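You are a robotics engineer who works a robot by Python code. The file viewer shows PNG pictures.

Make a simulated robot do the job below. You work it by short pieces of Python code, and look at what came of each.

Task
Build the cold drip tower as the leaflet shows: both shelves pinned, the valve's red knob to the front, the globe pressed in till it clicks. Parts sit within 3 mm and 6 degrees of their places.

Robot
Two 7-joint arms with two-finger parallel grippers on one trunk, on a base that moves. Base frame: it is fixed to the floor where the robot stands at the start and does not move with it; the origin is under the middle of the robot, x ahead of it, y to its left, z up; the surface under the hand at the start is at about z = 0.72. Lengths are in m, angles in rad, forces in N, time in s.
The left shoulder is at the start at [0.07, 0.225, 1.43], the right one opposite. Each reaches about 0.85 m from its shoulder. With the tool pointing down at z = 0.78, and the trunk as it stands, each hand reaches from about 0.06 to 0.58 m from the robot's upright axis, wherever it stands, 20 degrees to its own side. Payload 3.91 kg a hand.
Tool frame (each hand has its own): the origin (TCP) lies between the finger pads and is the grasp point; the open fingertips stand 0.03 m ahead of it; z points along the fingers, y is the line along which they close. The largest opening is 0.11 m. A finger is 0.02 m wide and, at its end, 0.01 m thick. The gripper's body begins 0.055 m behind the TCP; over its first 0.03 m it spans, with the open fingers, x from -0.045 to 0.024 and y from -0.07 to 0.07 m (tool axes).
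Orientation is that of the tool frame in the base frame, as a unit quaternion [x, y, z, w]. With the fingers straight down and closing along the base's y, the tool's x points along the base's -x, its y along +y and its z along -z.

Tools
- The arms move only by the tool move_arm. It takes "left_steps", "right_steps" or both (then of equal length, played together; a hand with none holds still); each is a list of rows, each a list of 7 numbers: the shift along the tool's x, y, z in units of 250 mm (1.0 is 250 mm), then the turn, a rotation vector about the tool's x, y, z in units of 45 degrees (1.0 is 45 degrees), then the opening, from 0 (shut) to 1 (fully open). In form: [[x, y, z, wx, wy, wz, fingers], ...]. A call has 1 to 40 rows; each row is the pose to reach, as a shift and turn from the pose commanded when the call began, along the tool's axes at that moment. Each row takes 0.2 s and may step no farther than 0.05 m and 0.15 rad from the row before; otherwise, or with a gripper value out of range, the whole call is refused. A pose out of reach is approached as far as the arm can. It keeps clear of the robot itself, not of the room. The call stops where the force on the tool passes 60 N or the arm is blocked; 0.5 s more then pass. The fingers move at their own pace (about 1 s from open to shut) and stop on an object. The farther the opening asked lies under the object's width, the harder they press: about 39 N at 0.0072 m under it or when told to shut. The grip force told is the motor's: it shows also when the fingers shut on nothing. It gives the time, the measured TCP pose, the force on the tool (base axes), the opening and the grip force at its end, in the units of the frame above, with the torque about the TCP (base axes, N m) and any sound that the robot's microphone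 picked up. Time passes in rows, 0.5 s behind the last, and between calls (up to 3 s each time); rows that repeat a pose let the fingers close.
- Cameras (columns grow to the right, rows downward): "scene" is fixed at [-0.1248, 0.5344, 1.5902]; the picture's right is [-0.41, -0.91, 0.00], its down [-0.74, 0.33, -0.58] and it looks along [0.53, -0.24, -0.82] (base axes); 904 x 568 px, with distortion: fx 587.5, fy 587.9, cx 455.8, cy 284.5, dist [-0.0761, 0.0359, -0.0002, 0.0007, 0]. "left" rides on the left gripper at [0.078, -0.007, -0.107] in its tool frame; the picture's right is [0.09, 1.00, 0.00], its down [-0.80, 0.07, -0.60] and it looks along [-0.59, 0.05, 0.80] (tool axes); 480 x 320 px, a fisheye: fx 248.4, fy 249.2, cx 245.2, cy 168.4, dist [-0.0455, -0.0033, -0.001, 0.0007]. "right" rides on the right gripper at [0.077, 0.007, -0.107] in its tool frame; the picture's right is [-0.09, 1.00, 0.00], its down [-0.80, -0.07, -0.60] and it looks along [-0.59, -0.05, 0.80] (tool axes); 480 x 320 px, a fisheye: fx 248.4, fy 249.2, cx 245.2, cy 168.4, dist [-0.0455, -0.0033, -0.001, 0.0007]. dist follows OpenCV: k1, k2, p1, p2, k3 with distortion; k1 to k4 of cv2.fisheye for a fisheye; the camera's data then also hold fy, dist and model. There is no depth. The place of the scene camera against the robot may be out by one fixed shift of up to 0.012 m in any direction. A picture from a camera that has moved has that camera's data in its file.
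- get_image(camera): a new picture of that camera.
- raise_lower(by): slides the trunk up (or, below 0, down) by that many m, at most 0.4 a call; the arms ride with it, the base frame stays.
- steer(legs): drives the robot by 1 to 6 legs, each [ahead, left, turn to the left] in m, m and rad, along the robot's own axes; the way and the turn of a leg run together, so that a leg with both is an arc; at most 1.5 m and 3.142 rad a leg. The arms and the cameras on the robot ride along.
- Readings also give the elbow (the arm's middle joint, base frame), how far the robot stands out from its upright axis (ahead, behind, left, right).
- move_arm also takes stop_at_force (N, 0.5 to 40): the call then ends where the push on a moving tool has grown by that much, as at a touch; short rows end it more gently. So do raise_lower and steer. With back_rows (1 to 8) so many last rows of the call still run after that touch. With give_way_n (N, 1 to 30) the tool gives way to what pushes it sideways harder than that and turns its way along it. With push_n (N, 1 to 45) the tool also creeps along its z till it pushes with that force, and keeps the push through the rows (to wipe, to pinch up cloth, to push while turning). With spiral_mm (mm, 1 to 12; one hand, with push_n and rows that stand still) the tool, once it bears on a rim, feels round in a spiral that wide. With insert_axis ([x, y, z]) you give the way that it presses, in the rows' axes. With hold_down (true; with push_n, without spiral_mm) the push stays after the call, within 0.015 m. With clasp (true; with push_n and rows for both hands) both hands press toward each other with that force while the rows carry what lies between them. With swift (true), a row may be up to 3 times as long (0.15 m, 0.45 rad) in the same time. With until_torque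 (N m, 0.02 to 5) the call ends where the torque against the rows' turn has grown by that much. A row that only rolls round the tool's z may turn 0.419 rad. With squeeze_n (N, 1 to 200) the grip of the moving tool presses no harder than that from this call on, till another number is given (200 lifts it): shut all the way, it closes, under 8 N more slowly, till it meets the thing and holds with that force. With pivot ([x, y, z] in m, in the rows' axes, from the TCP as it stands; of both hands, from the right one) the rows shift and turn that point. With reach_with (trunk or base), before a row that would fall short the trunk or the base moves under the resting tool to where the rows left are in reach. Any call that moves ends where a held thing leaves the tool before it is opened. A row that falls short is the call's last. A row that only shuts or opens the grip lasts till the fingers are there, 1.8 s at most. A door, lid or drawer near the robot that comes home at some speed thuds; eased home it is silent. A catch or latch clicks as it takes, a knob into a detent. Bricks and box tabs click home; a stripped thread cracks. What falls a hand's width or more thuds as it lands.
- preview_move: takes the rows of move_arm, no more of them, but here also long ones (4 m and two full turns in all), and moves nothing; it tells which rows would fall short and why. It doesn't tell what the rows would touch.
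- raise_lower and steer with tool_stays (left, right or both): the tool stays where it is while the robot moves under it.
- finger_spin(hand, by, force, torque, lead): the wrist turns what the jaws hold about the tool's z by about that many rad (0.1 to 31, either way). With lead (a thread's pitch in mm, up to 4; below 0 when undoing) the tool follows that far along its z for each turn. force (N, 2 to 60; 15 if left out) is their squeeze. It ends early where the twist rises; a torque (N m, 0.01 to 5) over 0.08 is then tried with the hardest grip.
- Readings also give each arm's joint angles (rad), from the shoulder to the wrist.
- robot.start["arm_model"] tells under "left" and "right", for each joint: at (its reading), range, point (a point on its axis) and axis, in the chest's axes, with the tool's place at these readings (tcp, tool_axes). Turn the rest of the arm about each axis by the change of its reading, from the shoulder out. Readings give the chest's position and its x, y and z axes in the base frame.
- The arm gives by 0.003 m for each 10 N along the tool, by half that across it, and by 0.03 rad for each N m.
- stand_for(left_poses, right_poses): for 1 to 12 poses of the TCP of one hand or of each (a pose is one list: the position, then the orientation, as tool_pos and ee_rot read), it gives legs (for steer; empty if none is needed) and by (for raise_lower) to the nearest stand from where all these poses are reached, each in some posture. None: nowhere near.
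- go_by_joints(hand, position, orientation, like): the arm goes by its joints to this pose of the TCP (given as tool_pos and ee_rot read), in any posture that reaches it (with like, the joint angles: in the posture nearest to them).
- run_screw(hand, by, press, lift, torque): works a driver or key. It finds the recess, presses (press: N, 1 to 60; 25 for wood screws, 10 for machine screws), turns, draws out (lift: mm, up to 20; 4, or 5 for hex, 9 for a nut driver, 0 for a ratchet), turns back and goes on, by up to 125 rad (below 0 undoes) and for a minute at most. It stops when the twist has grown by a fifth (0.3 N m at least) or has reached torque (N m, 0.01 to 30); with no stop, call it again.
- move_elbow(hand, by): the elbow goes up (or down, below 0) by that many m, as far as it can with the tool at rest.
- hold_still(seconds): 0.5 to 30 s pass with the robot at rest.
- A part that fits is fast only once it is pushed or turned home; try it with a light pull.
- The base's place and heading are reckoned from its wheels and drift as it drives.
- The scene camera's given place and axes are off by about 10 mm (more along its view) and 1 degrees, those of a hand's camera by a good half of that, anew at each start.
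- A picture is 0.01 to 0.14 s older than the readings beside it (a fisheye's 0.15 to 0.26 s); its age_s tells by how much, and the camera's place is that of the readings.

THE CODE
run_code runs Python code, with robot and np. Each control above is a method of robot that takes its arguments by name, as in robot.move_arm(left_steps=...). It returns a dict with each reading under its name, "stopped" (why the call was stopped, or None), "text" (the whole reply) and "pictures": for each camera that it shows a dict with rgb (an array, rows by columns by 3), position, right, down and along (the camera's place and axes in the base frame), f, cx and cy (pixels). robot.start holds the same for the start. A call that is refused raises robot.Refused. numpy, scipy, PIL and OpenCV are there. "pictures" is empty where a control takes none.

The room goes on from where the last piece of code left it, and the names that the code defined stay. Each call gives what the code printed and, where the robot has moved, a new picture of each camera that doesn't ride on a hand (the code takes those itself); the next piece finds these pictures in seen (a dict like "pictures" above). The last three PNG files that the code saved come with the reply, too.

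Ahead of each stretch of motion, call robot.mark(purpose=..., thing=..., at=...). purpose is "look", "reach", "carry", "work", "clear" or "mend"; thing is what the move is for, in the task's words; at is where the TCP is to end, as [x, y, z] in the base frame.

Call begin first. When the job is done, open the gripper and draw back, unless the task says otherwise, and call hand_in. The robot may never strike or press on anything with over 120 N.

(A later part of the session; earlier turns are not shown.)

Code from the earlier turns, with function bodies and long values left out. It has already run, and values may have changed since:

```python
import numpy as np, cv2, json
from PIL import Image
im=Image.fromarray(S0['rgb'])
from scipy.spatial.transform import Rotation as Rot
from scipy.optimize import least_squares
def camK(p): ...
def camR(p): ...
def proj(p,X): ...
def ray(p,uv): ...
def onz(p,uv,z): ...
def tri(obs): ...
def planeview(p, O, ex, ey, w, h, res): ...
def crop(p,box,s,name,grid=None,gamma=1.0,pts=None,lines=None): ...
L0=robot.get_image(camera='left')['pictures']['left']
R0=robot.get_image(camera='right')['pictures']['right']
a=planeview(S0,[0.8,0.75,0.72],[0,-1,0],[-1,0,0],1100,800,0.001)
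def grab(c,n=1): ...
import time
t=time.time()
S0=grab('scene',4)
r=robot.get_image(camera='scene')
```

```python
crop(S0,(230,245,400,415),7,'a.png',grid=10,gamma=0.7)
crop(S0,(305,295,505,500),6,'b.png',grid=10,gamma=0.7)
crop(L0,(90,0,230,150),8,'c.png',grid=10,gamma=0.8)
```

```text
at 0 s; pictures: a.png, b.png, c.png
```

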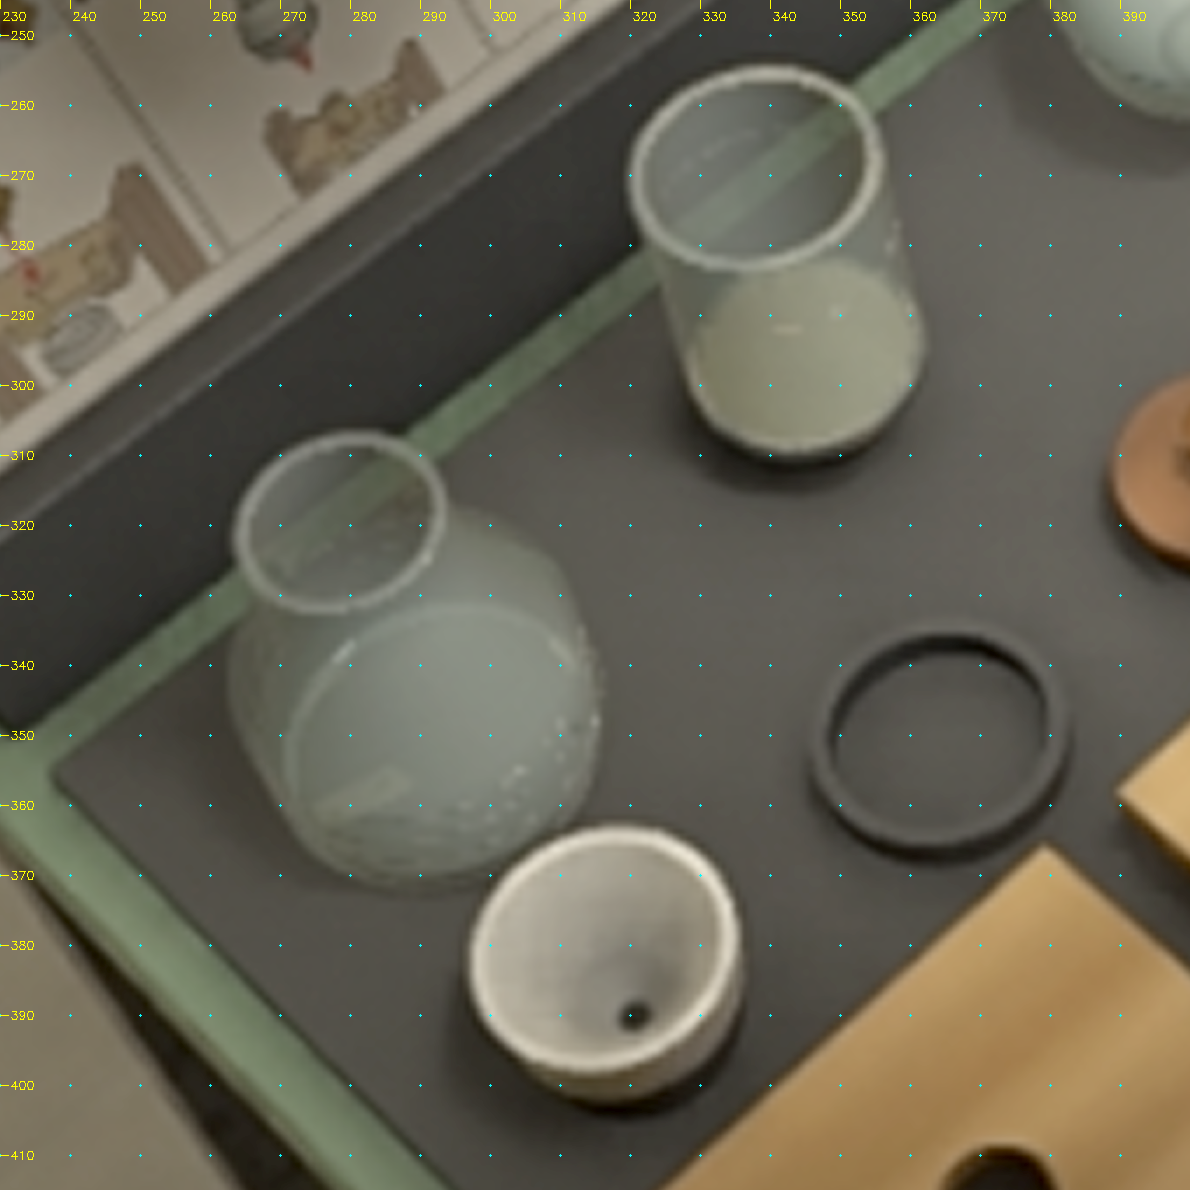

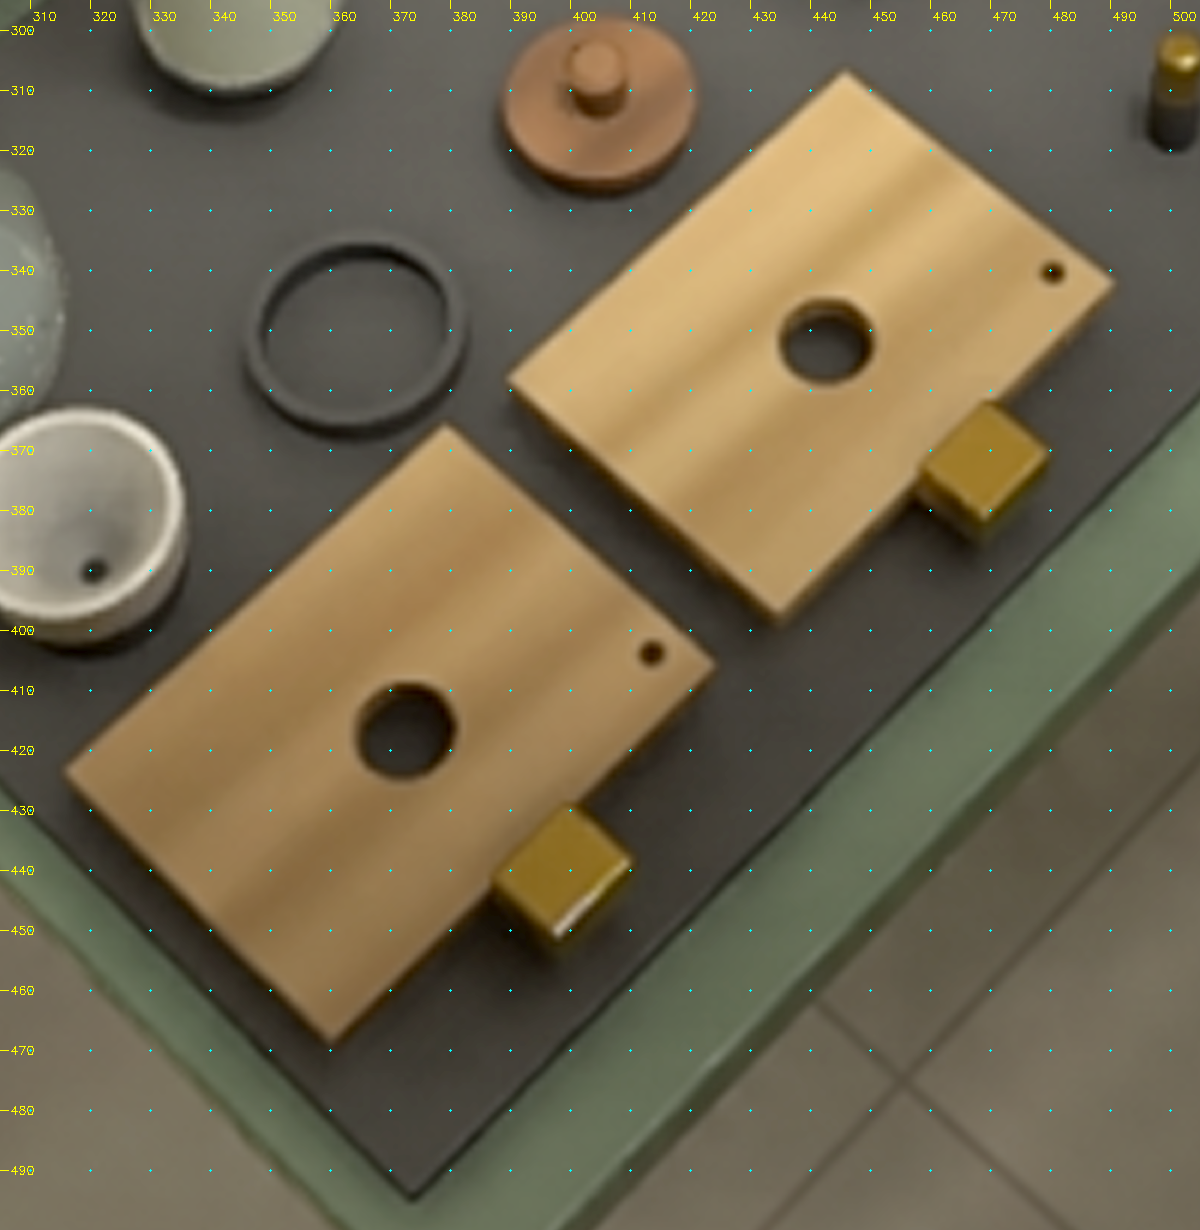

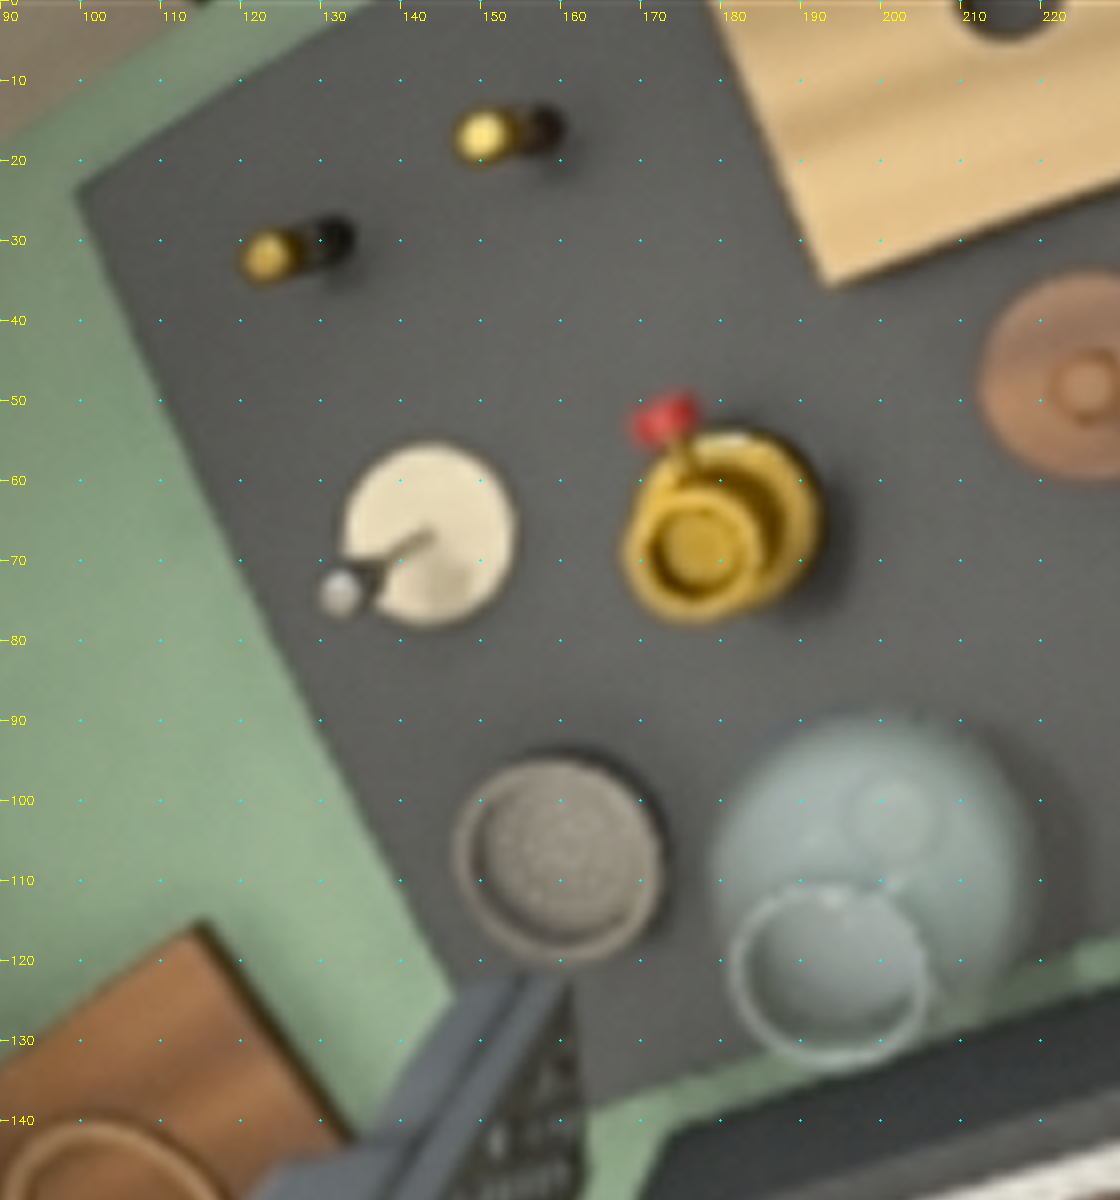

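```python
crop(L0,(230,0,380,130),8,'a.png',grid=10,gamma=0.8)
crop(R0,(335,0,480,150),8,'b.png',grid=10,gamma=0.8)
crop(R0,(225,85,375,225),8,'c.png',grid=10,gamma=0.8)
```

```text
at 0 s; pictures: a.png, b.png, c.png
```

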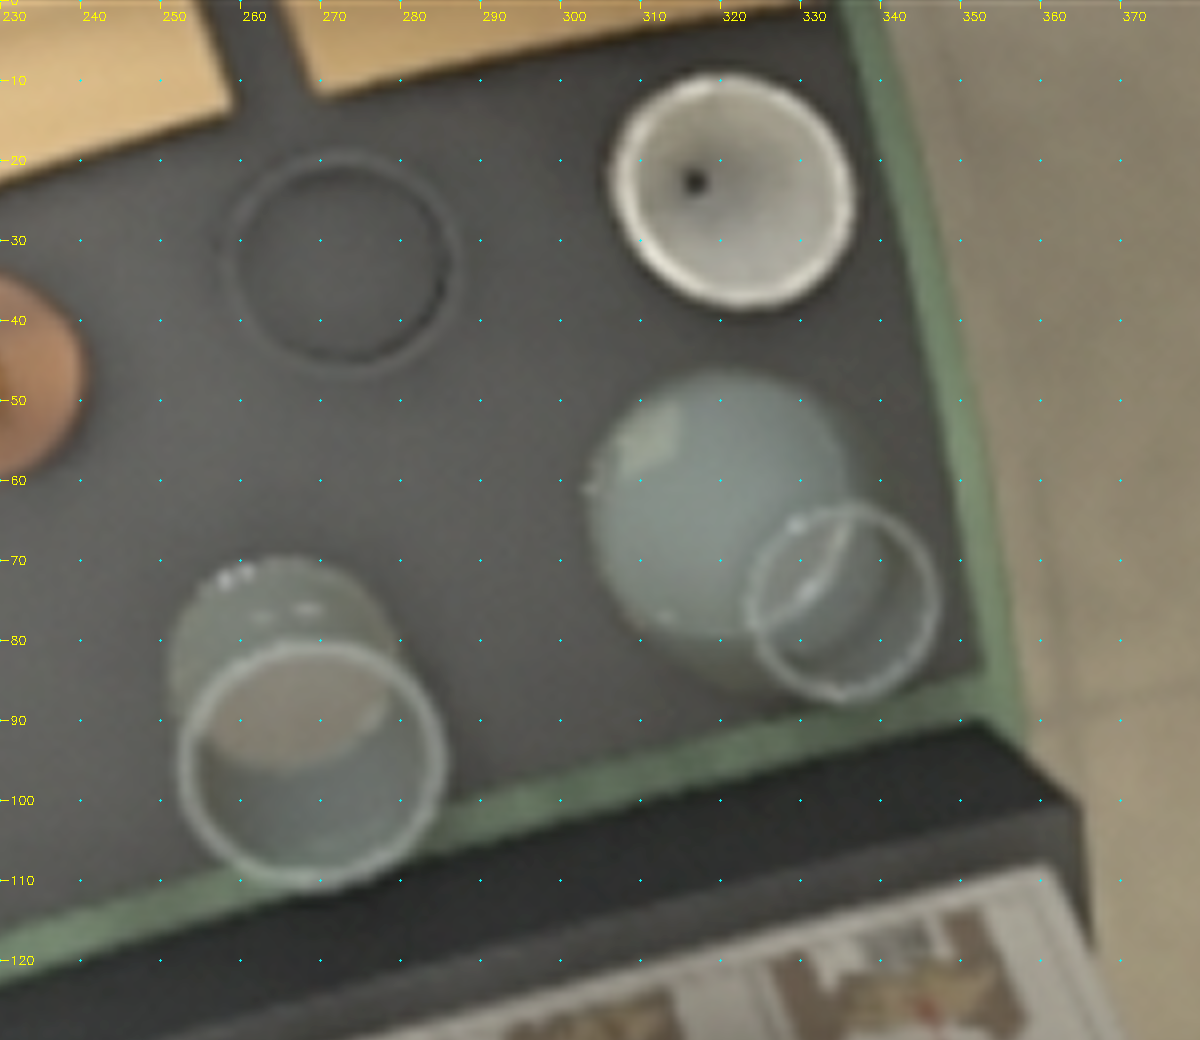

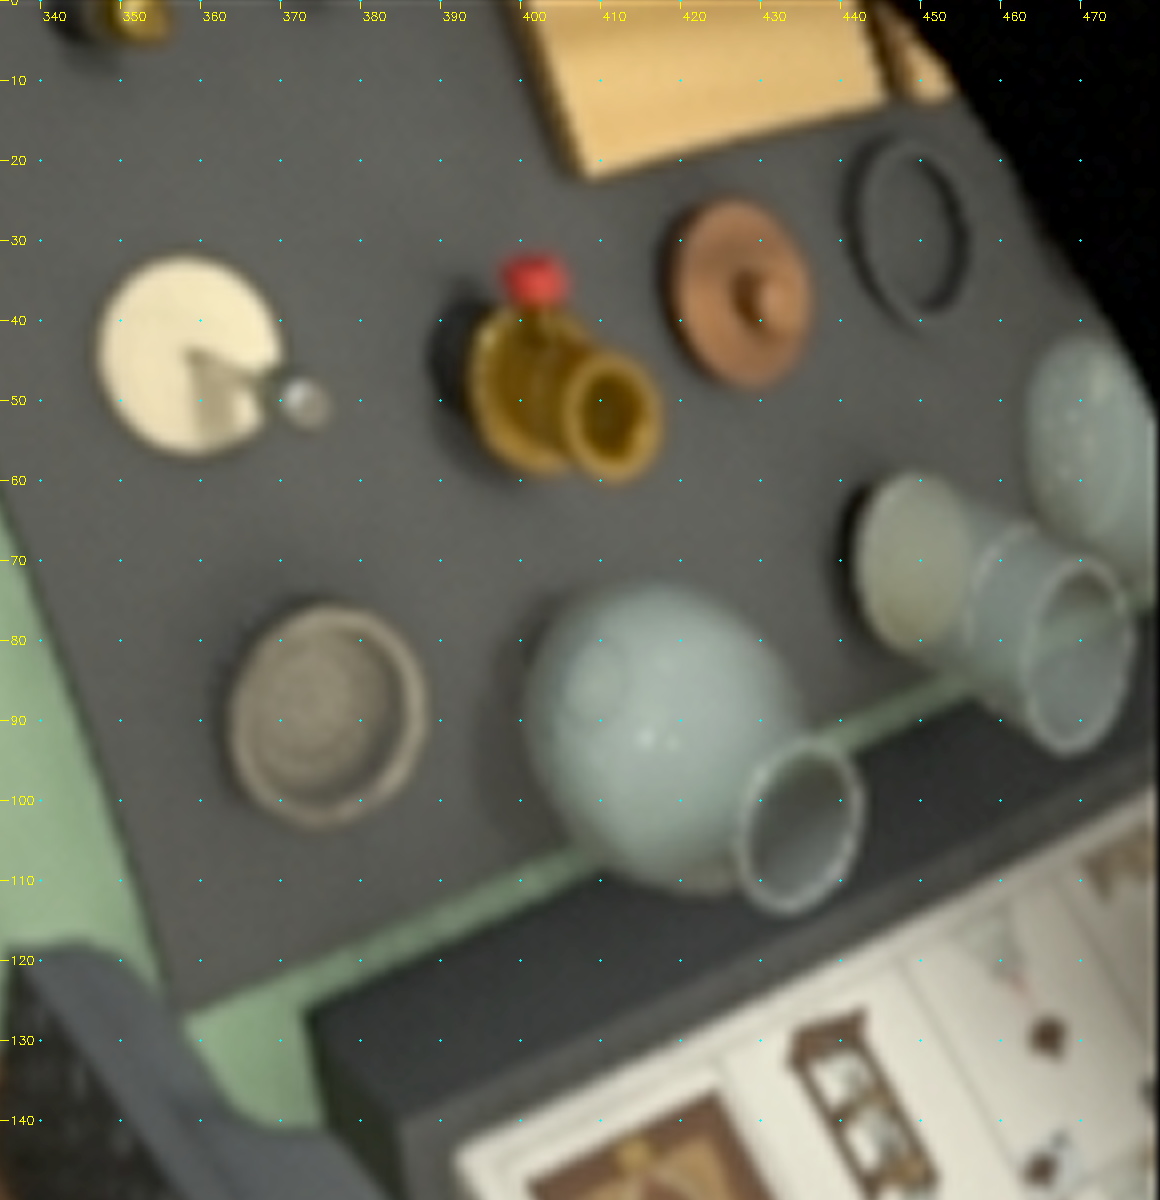

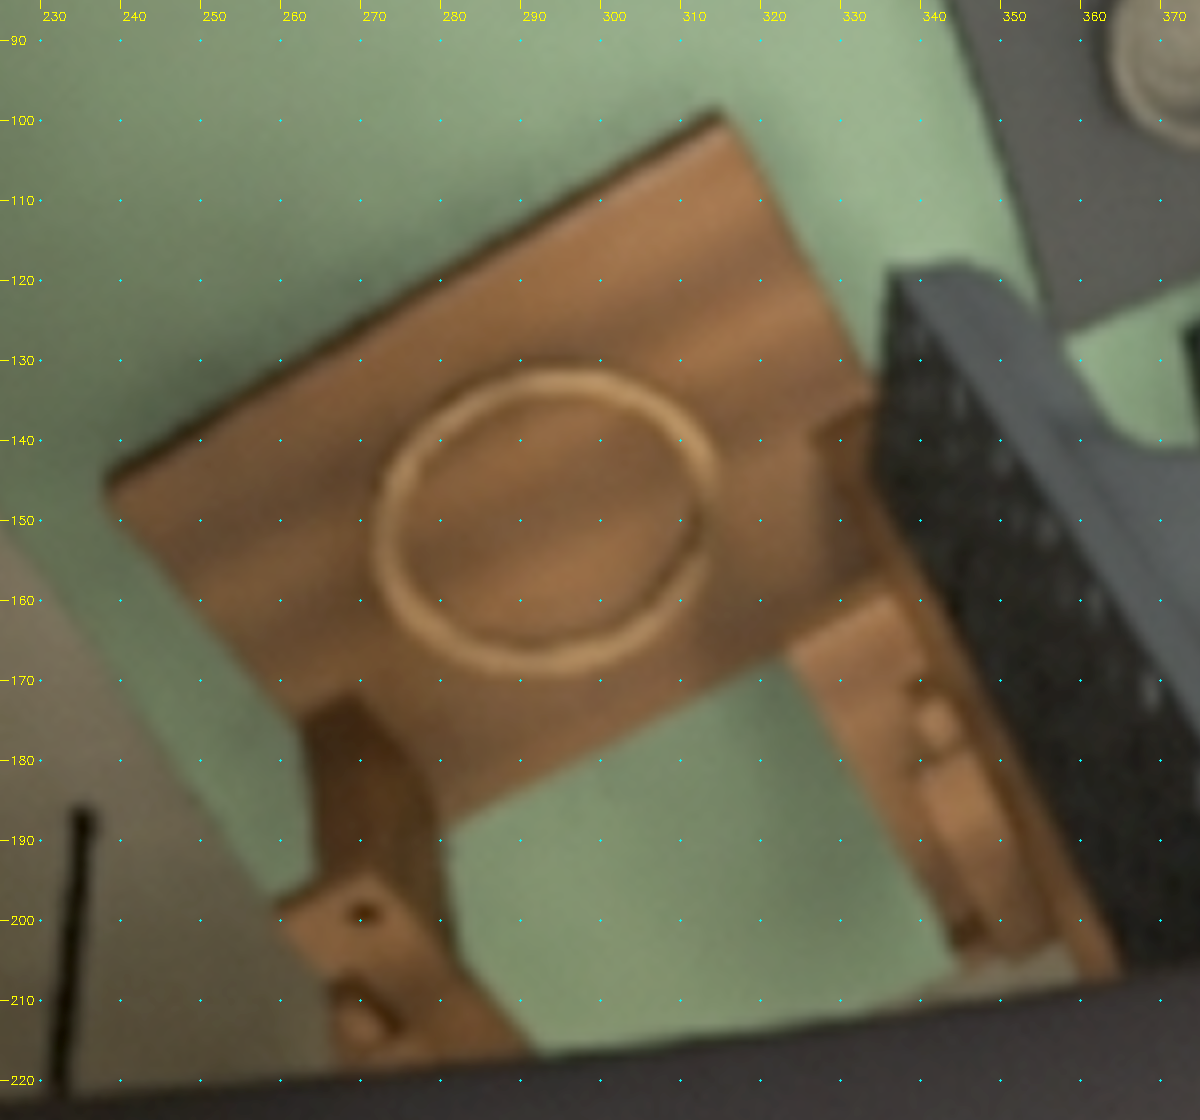

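```python
st=robot.start
def pose(r,h): return np.array(r[h+'_tool_pos']),Rot.from_quat(r[h+'_ee_rot']).as_matrix()
views={'S0':(S0,'scene',None),'L0':(L0,'left',pose(st,'left')),'R0':(R0,'right',pose(st,'right'))}
OBS={
'matFR':{'S0':(573.8,289.5),'L0':(99.3,23.8)},
'matBL':{'S0':(237.0,355.5),'L0':(353.0,84.3)},
'pinA':{'S0':(526.2,280.2),'L0':(123.2,32.2)},
'pinB':{'S0':(502.0,303.5),'L0':(150.2,17.2)},
'disc':{'S0':(487.9,262.0),'L0':(143.6,66.8),'R0':(358.6,44.4)},
'ftop':{'S0':(489.3,240.6),'L0':(132.5,74.2),'R0':(373.2,50.3)},
'sieve':{'S0':(447.7,227.8),'L0':(159.7,107.9),'R0':(376.0,89.5)},
'valve':{'S0':(443.0,261.2),'L0':(176.7,69.3),'R0':(411.5,52.2)},
'knob':{'S0':(456.8,279.0),'L0':(173.2,52.5),'R0':(401.8,35.3)},
'lid':{'S0':(405.0,311.3),'L0':(226.3,46.8),'R0':(427.8,36.7)},
'globe':{'S0':(399.6,215.2),'L0':(193.6,122.0),'R0':(435.0,103.0)},
'cyl':{'S0':(338.0,268.8),'L0':(269.0,95.5),'R0':(469.7,81.8)},
'carafe':{'S0':(278.5,319.5),'L0':(335.3,75.2)},
'funnel':{'S0':(316.3,380.3),'L0':(321.5,23.8)},
'fhole':{'S0':(320.6,390.0),'L0':(316.9,22.7)},
'sh2BR':{'S0':(445.8,306.6),'L0':(193.2,36.2),'R0':(407.8,22.8)},
'sh2BL':{'S0':(389.3,358.0),'L0':(259.5,14.3)},
'sh1BR':{'S0':(379.2,365.3),'L0':(269.3,12.6)},
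'bFL':{'S0':(502.8,201.0),'R0':(315.6,100.3)},
'bFR':{'S0':(552.5,147.5),'R0':(238.2,147.0)},
'ring':{'S0':(499.0,155.6),'R0':(293.3,150.2)},
'hole1':{'S0':(533.0,90.6),'R0':(270.5,199.1)},
'r1Rin':{'S0':(534.5,95.0),'R0':(271.2,193.8)},
'r1Lin':{'S0':(507.5,122.3),'R0':(323.0,166.2)},
'r1Lout':{'S0':(500.3,128.0),'R0':(335.8,159.0)},
}
CAL={'scene':np.zeros(6),'left':np.zeros(6),'right':np.zeros(6)}
def corr(p,c):  # correction in the camera's own axes
    R=camR(p); q=dict(p); q['position']=p['position']+R@c[:3]
    R2=R@Rot.from_rotvec(c[3:6]).as_matrix(); q['right'],q['down'],q['along']=R2[:,0],R2[:,1],R2[:,2]
    return q
def V(n,cal=None):
    cal=cal or CAL
    return corr(views[n][0],cal[views[n][1]])
for k,o in OBS.items(): print(k,*tri([(V(n),uv) for n,uv in o.items()]))
def ba():
    names=list(OBS); X0=np.array([tri([(V(n),uv) for n,uv in OBS[k].items()])[0] for k in names])
    def f(x):
        cal={'scene':x[:6],'left':x[6:12],'right':x[12:18]}; X=x[18:].reshape(-1,3); P=dict(zip(names,X))
        vs={n:V(n,cal) for n in views}; r=[]
        for k in names:
            for n,uv in OBS[k].items(): r+=list((proj(vs[n],P[k])-uv)/0.4)
        r+=list(x[:3]/0.008)+list(x[3:6]/0.012)
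        for o in (6,12): r+=list(x[o:o+3]/0.003)+list(x[o+3:o+6]/0.006)
        for a,b in [('matFR','matBL'),('pinA','pinB'),('sh2BR','sh2BL'),('sh2BR','sh1BR'),('bFL','bFR'),('hole1','r1Lin'),('hole1','r1Rin'),('hole1','r1Lout')]:
            r.append((P[a][2]-P[b][2])/0.0005)
        for a,b in [('disc','ftop'),('funnel','fhole')]: r+=list((P[a]-P[b])[:2]/0.0005)
        return np.array(r)
    s=least_squares(f,np.r_[CAL['scene'],CAL['left'],CAL['right'],X0.ravel()],loss='soft_l1')
    x=s.x; CAL.update({'scene':x[:6],'left':x[6:12],'right':x[12:18]}); print(CAL,s.cost)
    return dict(zip(names,x[18:].reshape(-1,3)))
P=ba()
for k in P: print(k,P[k],[np.round(proj(V(n),P[k])-uv,1) for n,uv in OBS[k].items()])
```

```text
matFR [0.3258 0.1088 0.7458] [array([-1.4,  1.5]), array([-1.5,  0.6])]
matBL [0.4353 0.6727 0.7456] [array([2.2, 1. ]), array([1.2, 1.4])]
pinA [0.3508 0.1951 0.7916] [array([-1.5,  1.3]), array([-1.6,  0.5])]
pinB [0.3262 0.2525 0.7918] [array([-1.4,  0.9]), array([-1.4,  0.2])]
disc [0.4358 0.2147 0.7396] [array([2.5, 5.1]), array([-2.1, -0.2]), array([3.1, 5.1])]
ftop [0.4355 0.2155 0.8007] [array([2.4, 5.4]), array([-2.2, -0. ]), array([3.1, 5.6])]
sieve [0.5261 0.2546 0.7557] [array([2.4, 5.6]), array([-1.7, -0.1]), array([2.5, 5.3])]
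valve [0.4279 0.3062 0.7996] [array([2.4, 5.5]), array([-2.2, -0.2]), array([2.8, 5.3])]
knob [0.399  0.2936 0.779 ] [array([2.4, 5. ]), array([-2.2, -0.3]), array([2.9, 5. ])]
lid [0.39   0.3917 0.752 ] [array([3.3, 5.4]), array([-1.8, -0.3]), array([2.9, 4.9])]
globe [0.5111 0.3489 0.8483] [array([2.3, 6.2]), array([-1.7,  0.1]), array([2.2, 5.4])]
cyl [0.4561 0.4752 0.8353] [array([3.2, 6.2]), array([-1.5, -0.3]), array([2.2, 5.1])]
carafe [0.4015 0.5846 0.8496] [array([2.5, 0.9]), array([1.7, 1.7])]
funnel [0.3187 0.5642 0.7858] [array([1.8, 0.3]), array([1.2, 0.9])]
fhole [0.3183 0.5644 0.7529] [array([1.5, 0.2]), array([1. , 0.7])]
sh2BR [0.3698 0.3264 0.7553] [array([2.8, 5. ]), array([-2.1, -0.3]), array([2.9, 4.7])]
sh2BL [0.319  0.4505 0.7713] [array([-0.,  0.]), array([-0., -0.])]
sh1BR [0.3136 0.4685 0.7701] [array([ 0.5, -0. ]), array([0.4, 0.2])]
bFL [0.552  0.1226 0.7497] [array([4.1, 3.9]), array([2.8, 4.9])]
bFR [ 0.6448 -0.0398  0.7534] [array([3.3, 3.3]), array([2.3, 4.1])]
ring [0.6633 0.0765 0.7552] [array([3.4, 4.5]), array([2.1, 4.9])]
hole1 [0.668  0.0139 0.8931] [array([2.2, 4.8]), array([1.4, 5.5])]
r1Rin [0.658  0.0156 0.8907] [array([2.3, 4.7]), array([1.5, 5.5])]
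r1Lin [0.6052 0.1    0.8933] [array([2.6, 4.6]), array([1.8, 5.7])]
r1Lout [0.5928 0.1202 0.8953] [array([3.1, 5.1]), array([2.1, 6.4])]
{'scene': array([-0.0016,  0.0085, -0.    , -0.0064,  0.0061, -0.0026]), 'left': array([-0.001 , -0.0008, -0.0025,  0.0047,  0.0001,  0.0018]), 'right': array([ 0.0009,  0.0015,  0.0022, -0.0058,  0.0045,  0.0079])} 11.568420029374
matFR [0.3207 0.099  0.7258] [array([0.1, 0. ]), array([0.2, 0.1])]
matBL [0.4328 0.6782 0.7257] [array([-0.2, -0.2]), array([-0.1, -0.4])]
pinA [0.3474 0.1864 0.77  ] [array([ 0.1, -0. ]), array([0.1, 0. ])]
pinB [0.3219 0.2456 0.77  ] [array([ 0., -0.]), array([ 0., -0.])]
disc [0.4332 0.2155 0.733 ] [array([-0.1,  0.1]), array([-0. , -0.1]), array([0.2, 0.1])]
ftop [0.4332 0.2158 0.7946] [array([0.2, 0.1]), array([-0.1,  0. ]), array([-0.1,  0.2])]
sieve [0.5242 0.2551 0.7498] [array([0. , 0.1]), array([-0. , -0.1]), array([0.1, 0.2])]
valve [0.4256 0.3073 0.7936] [array([-0.2,  0. ]), array([-0.2, -0. ]), array([-0., -0.])]
knob [0.3964 0.2948 0.7727] [array([-0.2, -0.2]), array([-0., -0.]), array([-0.1, -0.3])]
lid [0.3876 0.3938 0.7455] [array([0.2, 0.2]), array([0. , 0.2]), array([0.2, 0.1])]
globe [0.5096 0.3496 0.8431] [array([-0.,  0.]), array([-0., -0.]), array([-0.,  0.])]
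cyl [0.4547 0.4775 0.8295] [array([0., 0.]), array([-0., -0.]), array([0. , 0.1])]
carafe [0.4003 0.5892 0.8289] [array([0.2, 0.1]), array([0.2, 0.2])]
funnel [0.3134 0.5678 0.7663] [array([0.2, 0.1]), array([0.3, 0. ])]
fhole [0.3133 0.5678 0.7318] [array([ 0., -0.]), array([-0. ,  0.1])]
sh2BR [0.367  0.3281 0.7483] [array([-0.1,  0. ]), array([0. , 0.1]), array([-0.2, -0.2])]
sh2BL [0.3143 0.4503 0.7482] [array([-0.4, -0. ]), array([-0.3, -0.2])]
sh1BR [0.3085 0.469  0.7482] [array([ 0. , -0.1]), array([ 0.1, -0.1])]
bFL [0.5533 0.1241 0.7373] [array([0.2, 0.1]), array([0.1, 0.2])]
bFR [ 0.6495 -0.0423  0.7373] [array([-0.2, -0.1]), array([-0.2, -0.2])]
ring [0.6647 0.077  0.7445] [array([0.1, 0.2]), array([0.1, 0.2])]
hole1 [0.667  0.014  0.8862] [array([-0.2,  0. ]), array([-0.1, -0.1])]
r1Rin [0.655  0.0162 0.886 ] [array([ 0.3, -0.4]), array([ 0.3, -0.1])]
r1Lin [0.6047 0.1007 0.8862] [array([-0.1, -0.4]), array([-0. , -0.3])]
r1Lout [0.5932 0.1211 0.8864] [array([-0.1,  0.6]), array([-0.1,  0.2])]
at 0 s; pictures: none, as the robot has not moved
```

```python
Sv=V('S0')
d=P['bFL']-P['bFR']; print('base width',np.linalg.norm(d),'heading',np.degrees(np.arctan2(d[1],d[0]))-90)
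hs=np.radians(30.2); Rs=Rot.from_euler('z',hs).as_matrix(); Os=np.array([*P['ring'][:2],0])
def toS(X): return (np.asarray(X)-Os)@Rs
def frS(x): return np.asarray(x)@Rs.T+Os
def onS(p,uv,ax,val):
    d=ray(p,uv)[0]@Rs; c=toS(p['position']); t=(val-c[ax])/d[ax]; return c+t*d
for k in ['bFL','bFR','ring','hole1','r1Rin','r1Lin','r1Lout']: print(k,toS(P[k]))
zb=0.7373
print('base BL',onS(Sv,(438.8,168.0),2,zb))
print('base FL bottom',onS(Sv,(502.2,205.0),1,toS(P['bFL'])[1]))
pL=onS(Sv,(465.5,179.0),2,zb); print('Lpost front outer foot',pL,'front inner',onS(Sv,(471.5,174.0),2,zb),'back outer',onS(Sv,(447.5,170.0),2,zb))
print('Rpost front inner',onS(Sv,(510.7,134.3),2,zb),'front outer',onS(Sv,(515.5,129.5),2,zb))
print('Lpost top',onS(Sv,(468.8,33.0),1,pL[1]),onS(Sv,(445.7,23.5),1,pL[1]))
z1=0.8862
for nm,uv in dict(R1frontout=(541.5,89.0),R1backin=(491.0,75.0),R1wallfoot=(531.0,84.8),L1wallfoot=(490.3,123.5),L1wallfoot2=(492.0,121.3)).items(): print(nm,onS(Sv,uv,2,z1))
h1=toS(P['hole1']); h2=onS(Sv,(542.0,20.8),1,h1[1]); print('hole2',h2,onS(Sv,(542.0,20.8),0,h1[0]))
z2=h2[2]
for nm,uv in dict(R2frontout=(551.7,19.0),R2frontin=(544.5,25.0),R2backin=(494.3,6.0),L2in=(513.5,51.7),L2out=(505.5,58.8),L2wall=(495,53.5)).items(): print(nm,onS(Sv,uv,2,z2))
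# shelves
zs=0.7482
sh={}
for nm,c in dict(sh2=[(445.8,306.6),(389.3,358.0),(434.6,397.6),(490.8,342.0),(442.6,351.8),(480.3,340.3),(434.7,352),(450.6,351.5)],sh1=[(379.2,365.3),(315.7,423.5),(360,468.5),(424.3,405.5),(372.6,416.7),(413.5,403.8),(364.2,417),(381,416.3)]).items():
    q=onz(Sv,c,zs); sh[nm]=q; print(nm,q[:,:2]); 
    print('w',np.linalg.norm(q[0]-q[1]),np.linalg.norm(q[2]-q[3]),'d',np.linalg.norm(q[0]-q[3]),np.linalg.norm(q[1]-q[2]),'hole d',np.linalg.norm(q[6]-q[7]))
    e=(q[1]-q[0]+q[2]-q[3]); h=np.arctan2(e[1],e[0])-np.pi/2; print('head',np.degrees(h)); Rr=Rot.from_euler('z',h).as_matrix(); print((q-q[4])@Rr)
def circ(p,uvs,z):
    q=onz(p,uvs,z); return np.linalg.norm(q[0]-q[1])
for k,uvs in dict(globe=[(386,215.5),(413.3,215)],cyl=[(319.7,269.5),(356.3,268)],carafe=[(263.3,320.5),(293.8,318.3)],funnel=[(297,382),(335.6,378.6)],sieve=[(431.2,227.8),(464.2,227.8)],valve=[(433.3,261.2),(452.7,261.2)],disc=[(473.7,262),(502.1,262)],lid=[(388.9,311.5),(421,311)],pinA=[(522,280.2),(530.4,280.2)],ftop=[(485.8,240.6),(492.8,240.6)],ring=[(475.3,155),(522.7,156)]).items():
    print(k,P[k],'dia',circ(Sv,uvs,P[k][2]))
```

```text
base width 0.19217712242805277 heading 30.042800934934732
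bFL [-0.0727  0.0967  0.7373]
bFR [-0.0732 -0.0954  0.7373]
ring [0.     0.     0.7445]
hole1 [-0.0298 -0.0556  0.8862]
r1Rin [-0.039  -0.0477  0.886 ]
r1Lin [-0.04    0.0507  0.8862]
r1Lout [-0.0396  0.0741  0.8864]
base BL [0.0842 0.0966 0.7373]
base FL bottom [-0.0719  0.0967  0.7255]
Lpost front outer foot [0.0216 0.0903 0.7373] front inner [0.0199 0.0715 0.7373] back outer [0.0663 0.0908 0.7373]
Rpost front inner [ 0.0205 -0.0782  0.7373] front outer [ 0.0205 -0.0977  0.7373]
Lpost top [0.023  0.0903 1.0601] [0.0685 0.0903 1.0605]
R1frontout [-0.0406 -0.0699  0.8862]
R1backin [ 0.062  -0.0492  0.8862]
R1wallfoot [-0.0175 -0.0691  0.8862]
L1wallfoot [-0.0174  0.0729  0.8862]
L1wallfoot2 [-0.0165  0.0659  0.8862]
hole2 [-0.0297 -0.0556  1.0306] [-0.0298 -0.0555  1.0306]
R2frontout [-0.0403 -0.0707  1.0306]
R2frontin [-0.0399 -0.0468  1.0306]
R2backin [ 0.0626 -0.0466  1.0306]
L2in [-0.0395  0.0519  1.0306]
L2out [-0.0397  0.0763  1.0306]
L2wall [-0.0181  0.074   1.0306]
sh2 [[0.367  0.3278]
 [0.3141 0.4498]
 [0.2217 0.4103]
 [0.2744 0.2883]
 [0.2898 0.3673]
 [0.2842 0.3026]
 [0.2946 0.3791]
 [0.285  0.3553]]
w 0.13299098860939335 0.1328625562562204 d 0.10070202445309166 0.10048682293712784 hole d 0.025635338595556362
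head 23.42000423556821
[[ 0.0552 -0.0669  0.    ]
 [ 0.0551  0.0661  0.    ]
 [-0.0454  0.0665  0.    ]
 [-0.0455 -0.0663  0.    ]
 [ 0.      0.      0.    ]
 [-0.0308 -0.0572  0.    ]
 [ 0.0091  0.0089  0.    ]
 [-0.0091 -0.0091  0.    ]]
sh1 [[0.3083 0.4691]
 [0.255  0.5902]
 [0.1636 0.5516]
 [0.2161 0.4297]
 [0.2309 0.5081]
 [0.2253 0.4438]
 [0.2355 0.5199]
 [0.2263 0.4962]]
w 0.1323172805783088 0.13265152171346042 d 0.10030870571601194 0.09922765005613644 hole d 0.02534223303764537
head 23.53298339187706
[[ 0.0555 -0.0666  0.    ]
 [ 0.0549  0.0657  0.    ]
 [-0.0443  0.0667  0.    ]
 [-0.0448 -0.0659  0.    ]
 [ 0.      0.      0.    ]
 [-0.0307 -0.0568  0.    ]
 [ 0.009   0.0089  0.    ]
 [-0.0089 -0.0091  0.    ]]
globe [0.5096 0.3496 0.8431] dia 0.04593584053059425
cyl [0.4547 0.4775 0.8295] dia 0.058725485540754414
carafe [0.4003 0.5892 0.8289] dia 0.046286363917667335
funnel [0.3134 0.5678 0.7663] dia 0.05916387839480635
sieve [0.5242 0.2551 0.7498] dia 0.06147535804878199
valve [0.4256 0.3073 0.7936] dia 0.03282236946665288
disc [0.4332 0.2155 0.733 ] dia 0.05175400762559803
lid [0.3876 0.3938 0.7455] dia 0.05430052532322352
pinA [0.3474 0.1864 0.77  ] dia 0.014370088908716942
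ftop [0.4332 0.2158 0.7946] dia 0.012158037480962457
ring [0.6647 0.077  0.7445] dia 0.09837933220999827
at 0 s; pictures: none, as the robot has not moved
```

```python
Lv=V('L0');Rv=V('R0')
BR,e=tri([(Sv,(407.5,180)),(Lv,(172.5,160.5)),(Rv,(391.5,144.3))]); print(BR,e)
BL,e=tri([(Sv,(221.5,319.3)),(Lv,(360.8,108))]); print(BL,e)
ex=(BR-BL); W=np.linalg.norm(ex); ex/=W
d=ray(Sv,(97.8,154))[0]; t=((BL-Sv['position'])@ex)/(d@ex); TL=Sv['position']+t*d; print(TL,W,np.linalg.norm(TL-BL))
H=np.linalg.norm(TL-BL); ey=(BL-TL)/H
LEAF=(TL,ex,ey,W,H)
def leaf(p,res=0.0003,box=(0,0,1,1),g=0.7):
    a=planeview(p,TL+ex*W*box[0]+ey*H*box[1],ex,ey,int(W*(box[2]-box[0])/res),int(H*(box[3]-box[1])/res),res)
    return (255*(a/255.)**g).astype(np.uint8)
Image.fromarray(leaf(Sv)).save('a.png'); Image.fromarray(leaf(Rv,0.0005)).save('b.png'); Image.fromarray(leaf(Lv,0.0005)).save('c.png')
```

```text
[0.63   0.291  0.7948] [array([ 0.1, -0.9]), array([ 0.4, -0.1]), array([-0.2, -0.6])]
[0.4646 0.6767 0.7921] [array([-0.4, -0.2]), array([-0.2, -0.3])]
[0.5956 0.7347 1.0554] 0.4197327085804117 0.2997249327845781
at 0 s; pictures: a.png, b.png, c.png
```

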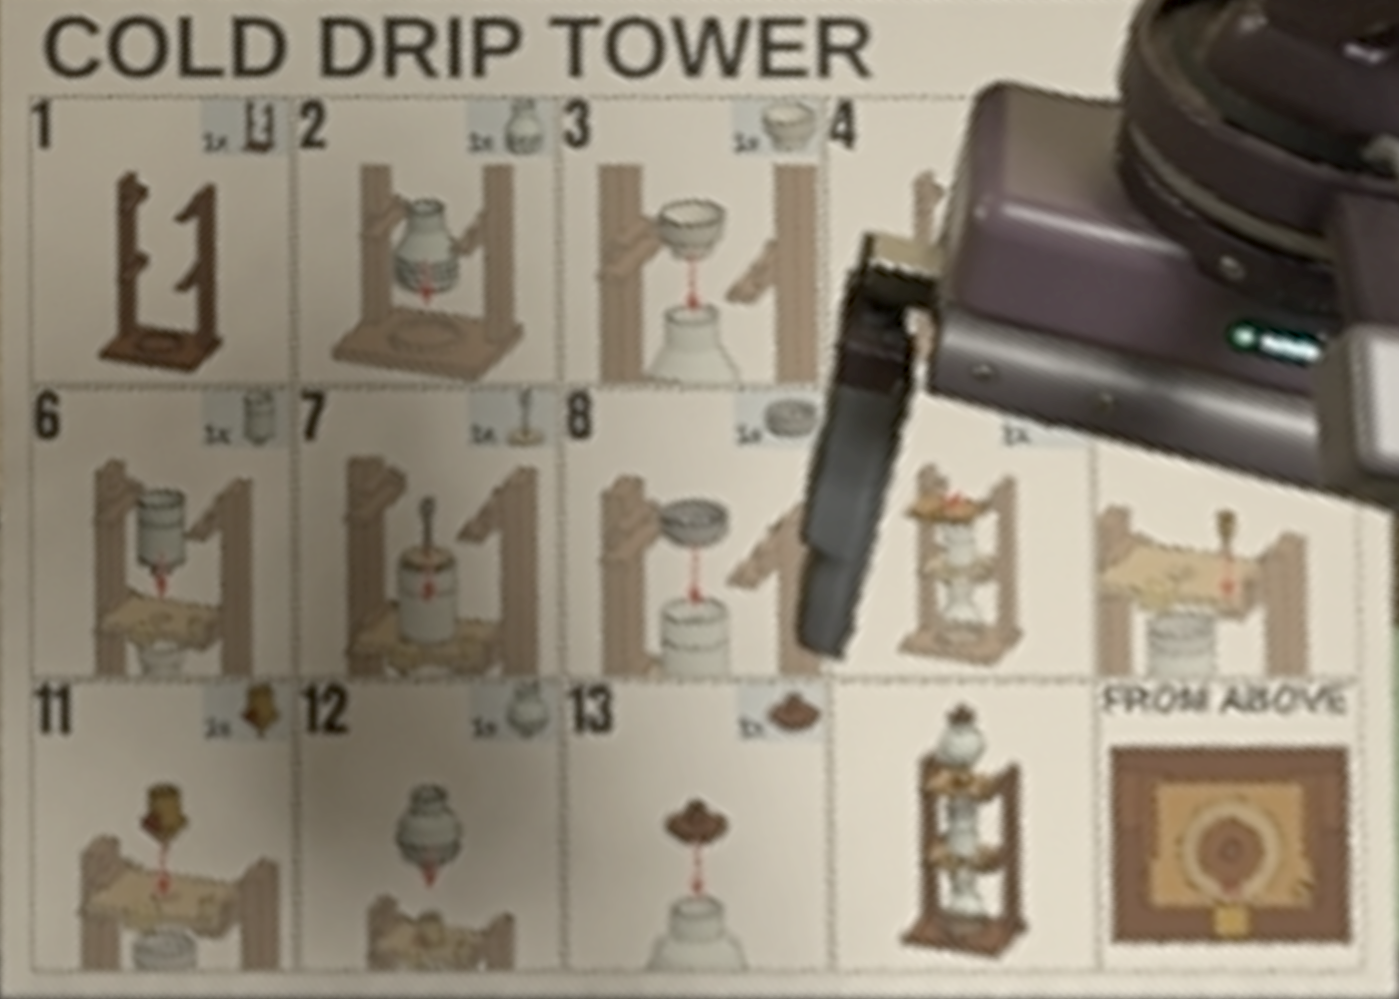

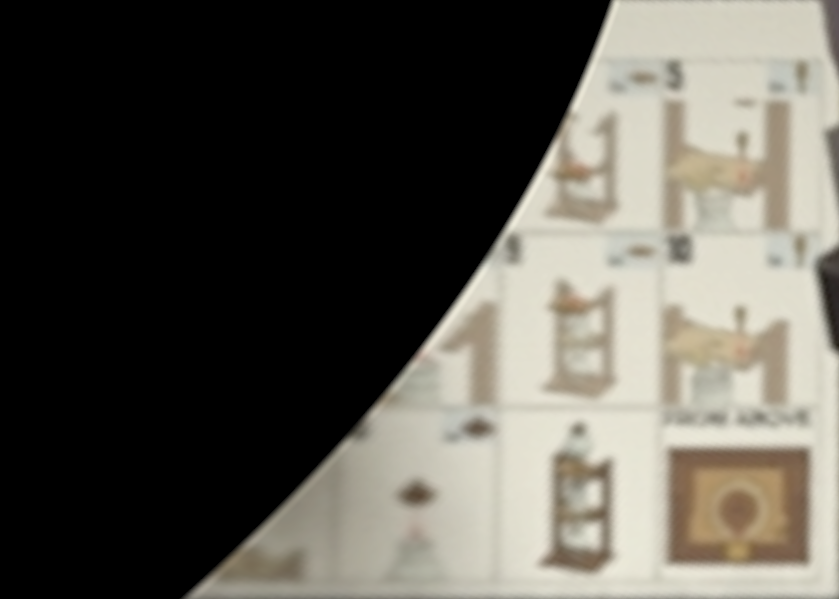

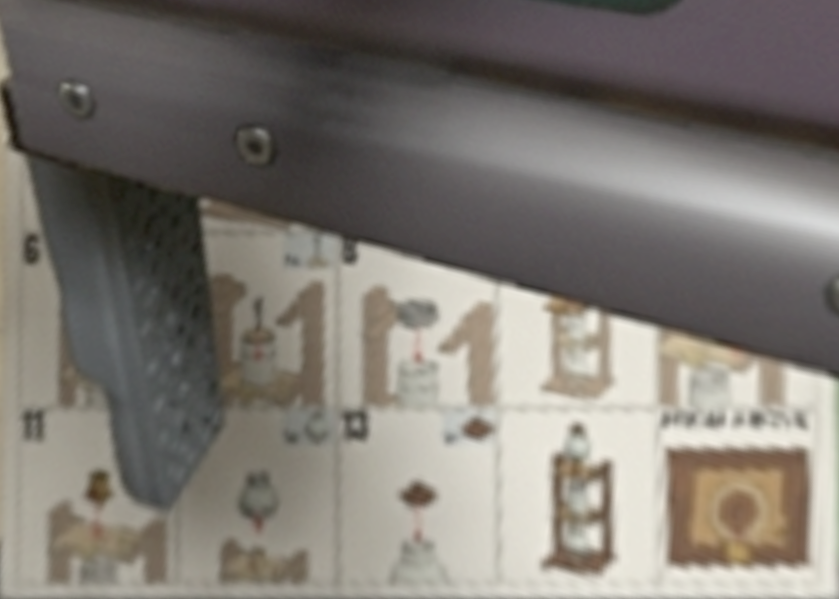

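```python
def boxlines(lo,hi):
    c=np.array([[x,y,z] for x in (lo[0],hi[0]) for y in (lo[1],hi[1]) for z in (lo[2],hi[2])])
    E=[(0,1),(0,2),(0,4),(1,3),(1,5),(2,3),(2,6),(3,7),(4,5),(4,6),(5,7),(6,7)]
    return [np.linspace(c[a],c[b],8) for a,b in E]
pl,Rl=pose(st,'left'); pr,Rr=pose(st,'right')
def fing(op):
    L=[]
    for s in (1,-1):
        L+=boxlines((-0.01,s*op/2,0.0),(0.01,s*(op/2+0.01),0.03))
        L+=boxlines((-0.01,s*op/2,-0.055),(0.01,s*(op/2+0.015),0.0))
    L+=boxlines((-0.045,-0.07,-0.085),(0.024,0.07,-0.055))
    return L
crop(S0,(265,0,430,195),6,'a.png',grid=10,gamma=0.55,lines=[proj(Sv,l@Rl.T+pl) for l in fing(0.11)])
crop(L0,(40,100,440,280),3.5,'b.png',grid=20,gamma=0.6,lines=[proj(Lv,l@Rl.T+pl) for l in fing(0.11)[:48]])
crop(R0,(40,100,440,280),3.5,'c.png',grid=20,gamma=0.6,lines=[proj(Rv,l@Rr.T+pr) for l in fing(0.11)[:48]])
```

```text
at 0 s; pictures: a.png, b.png, c.png
```

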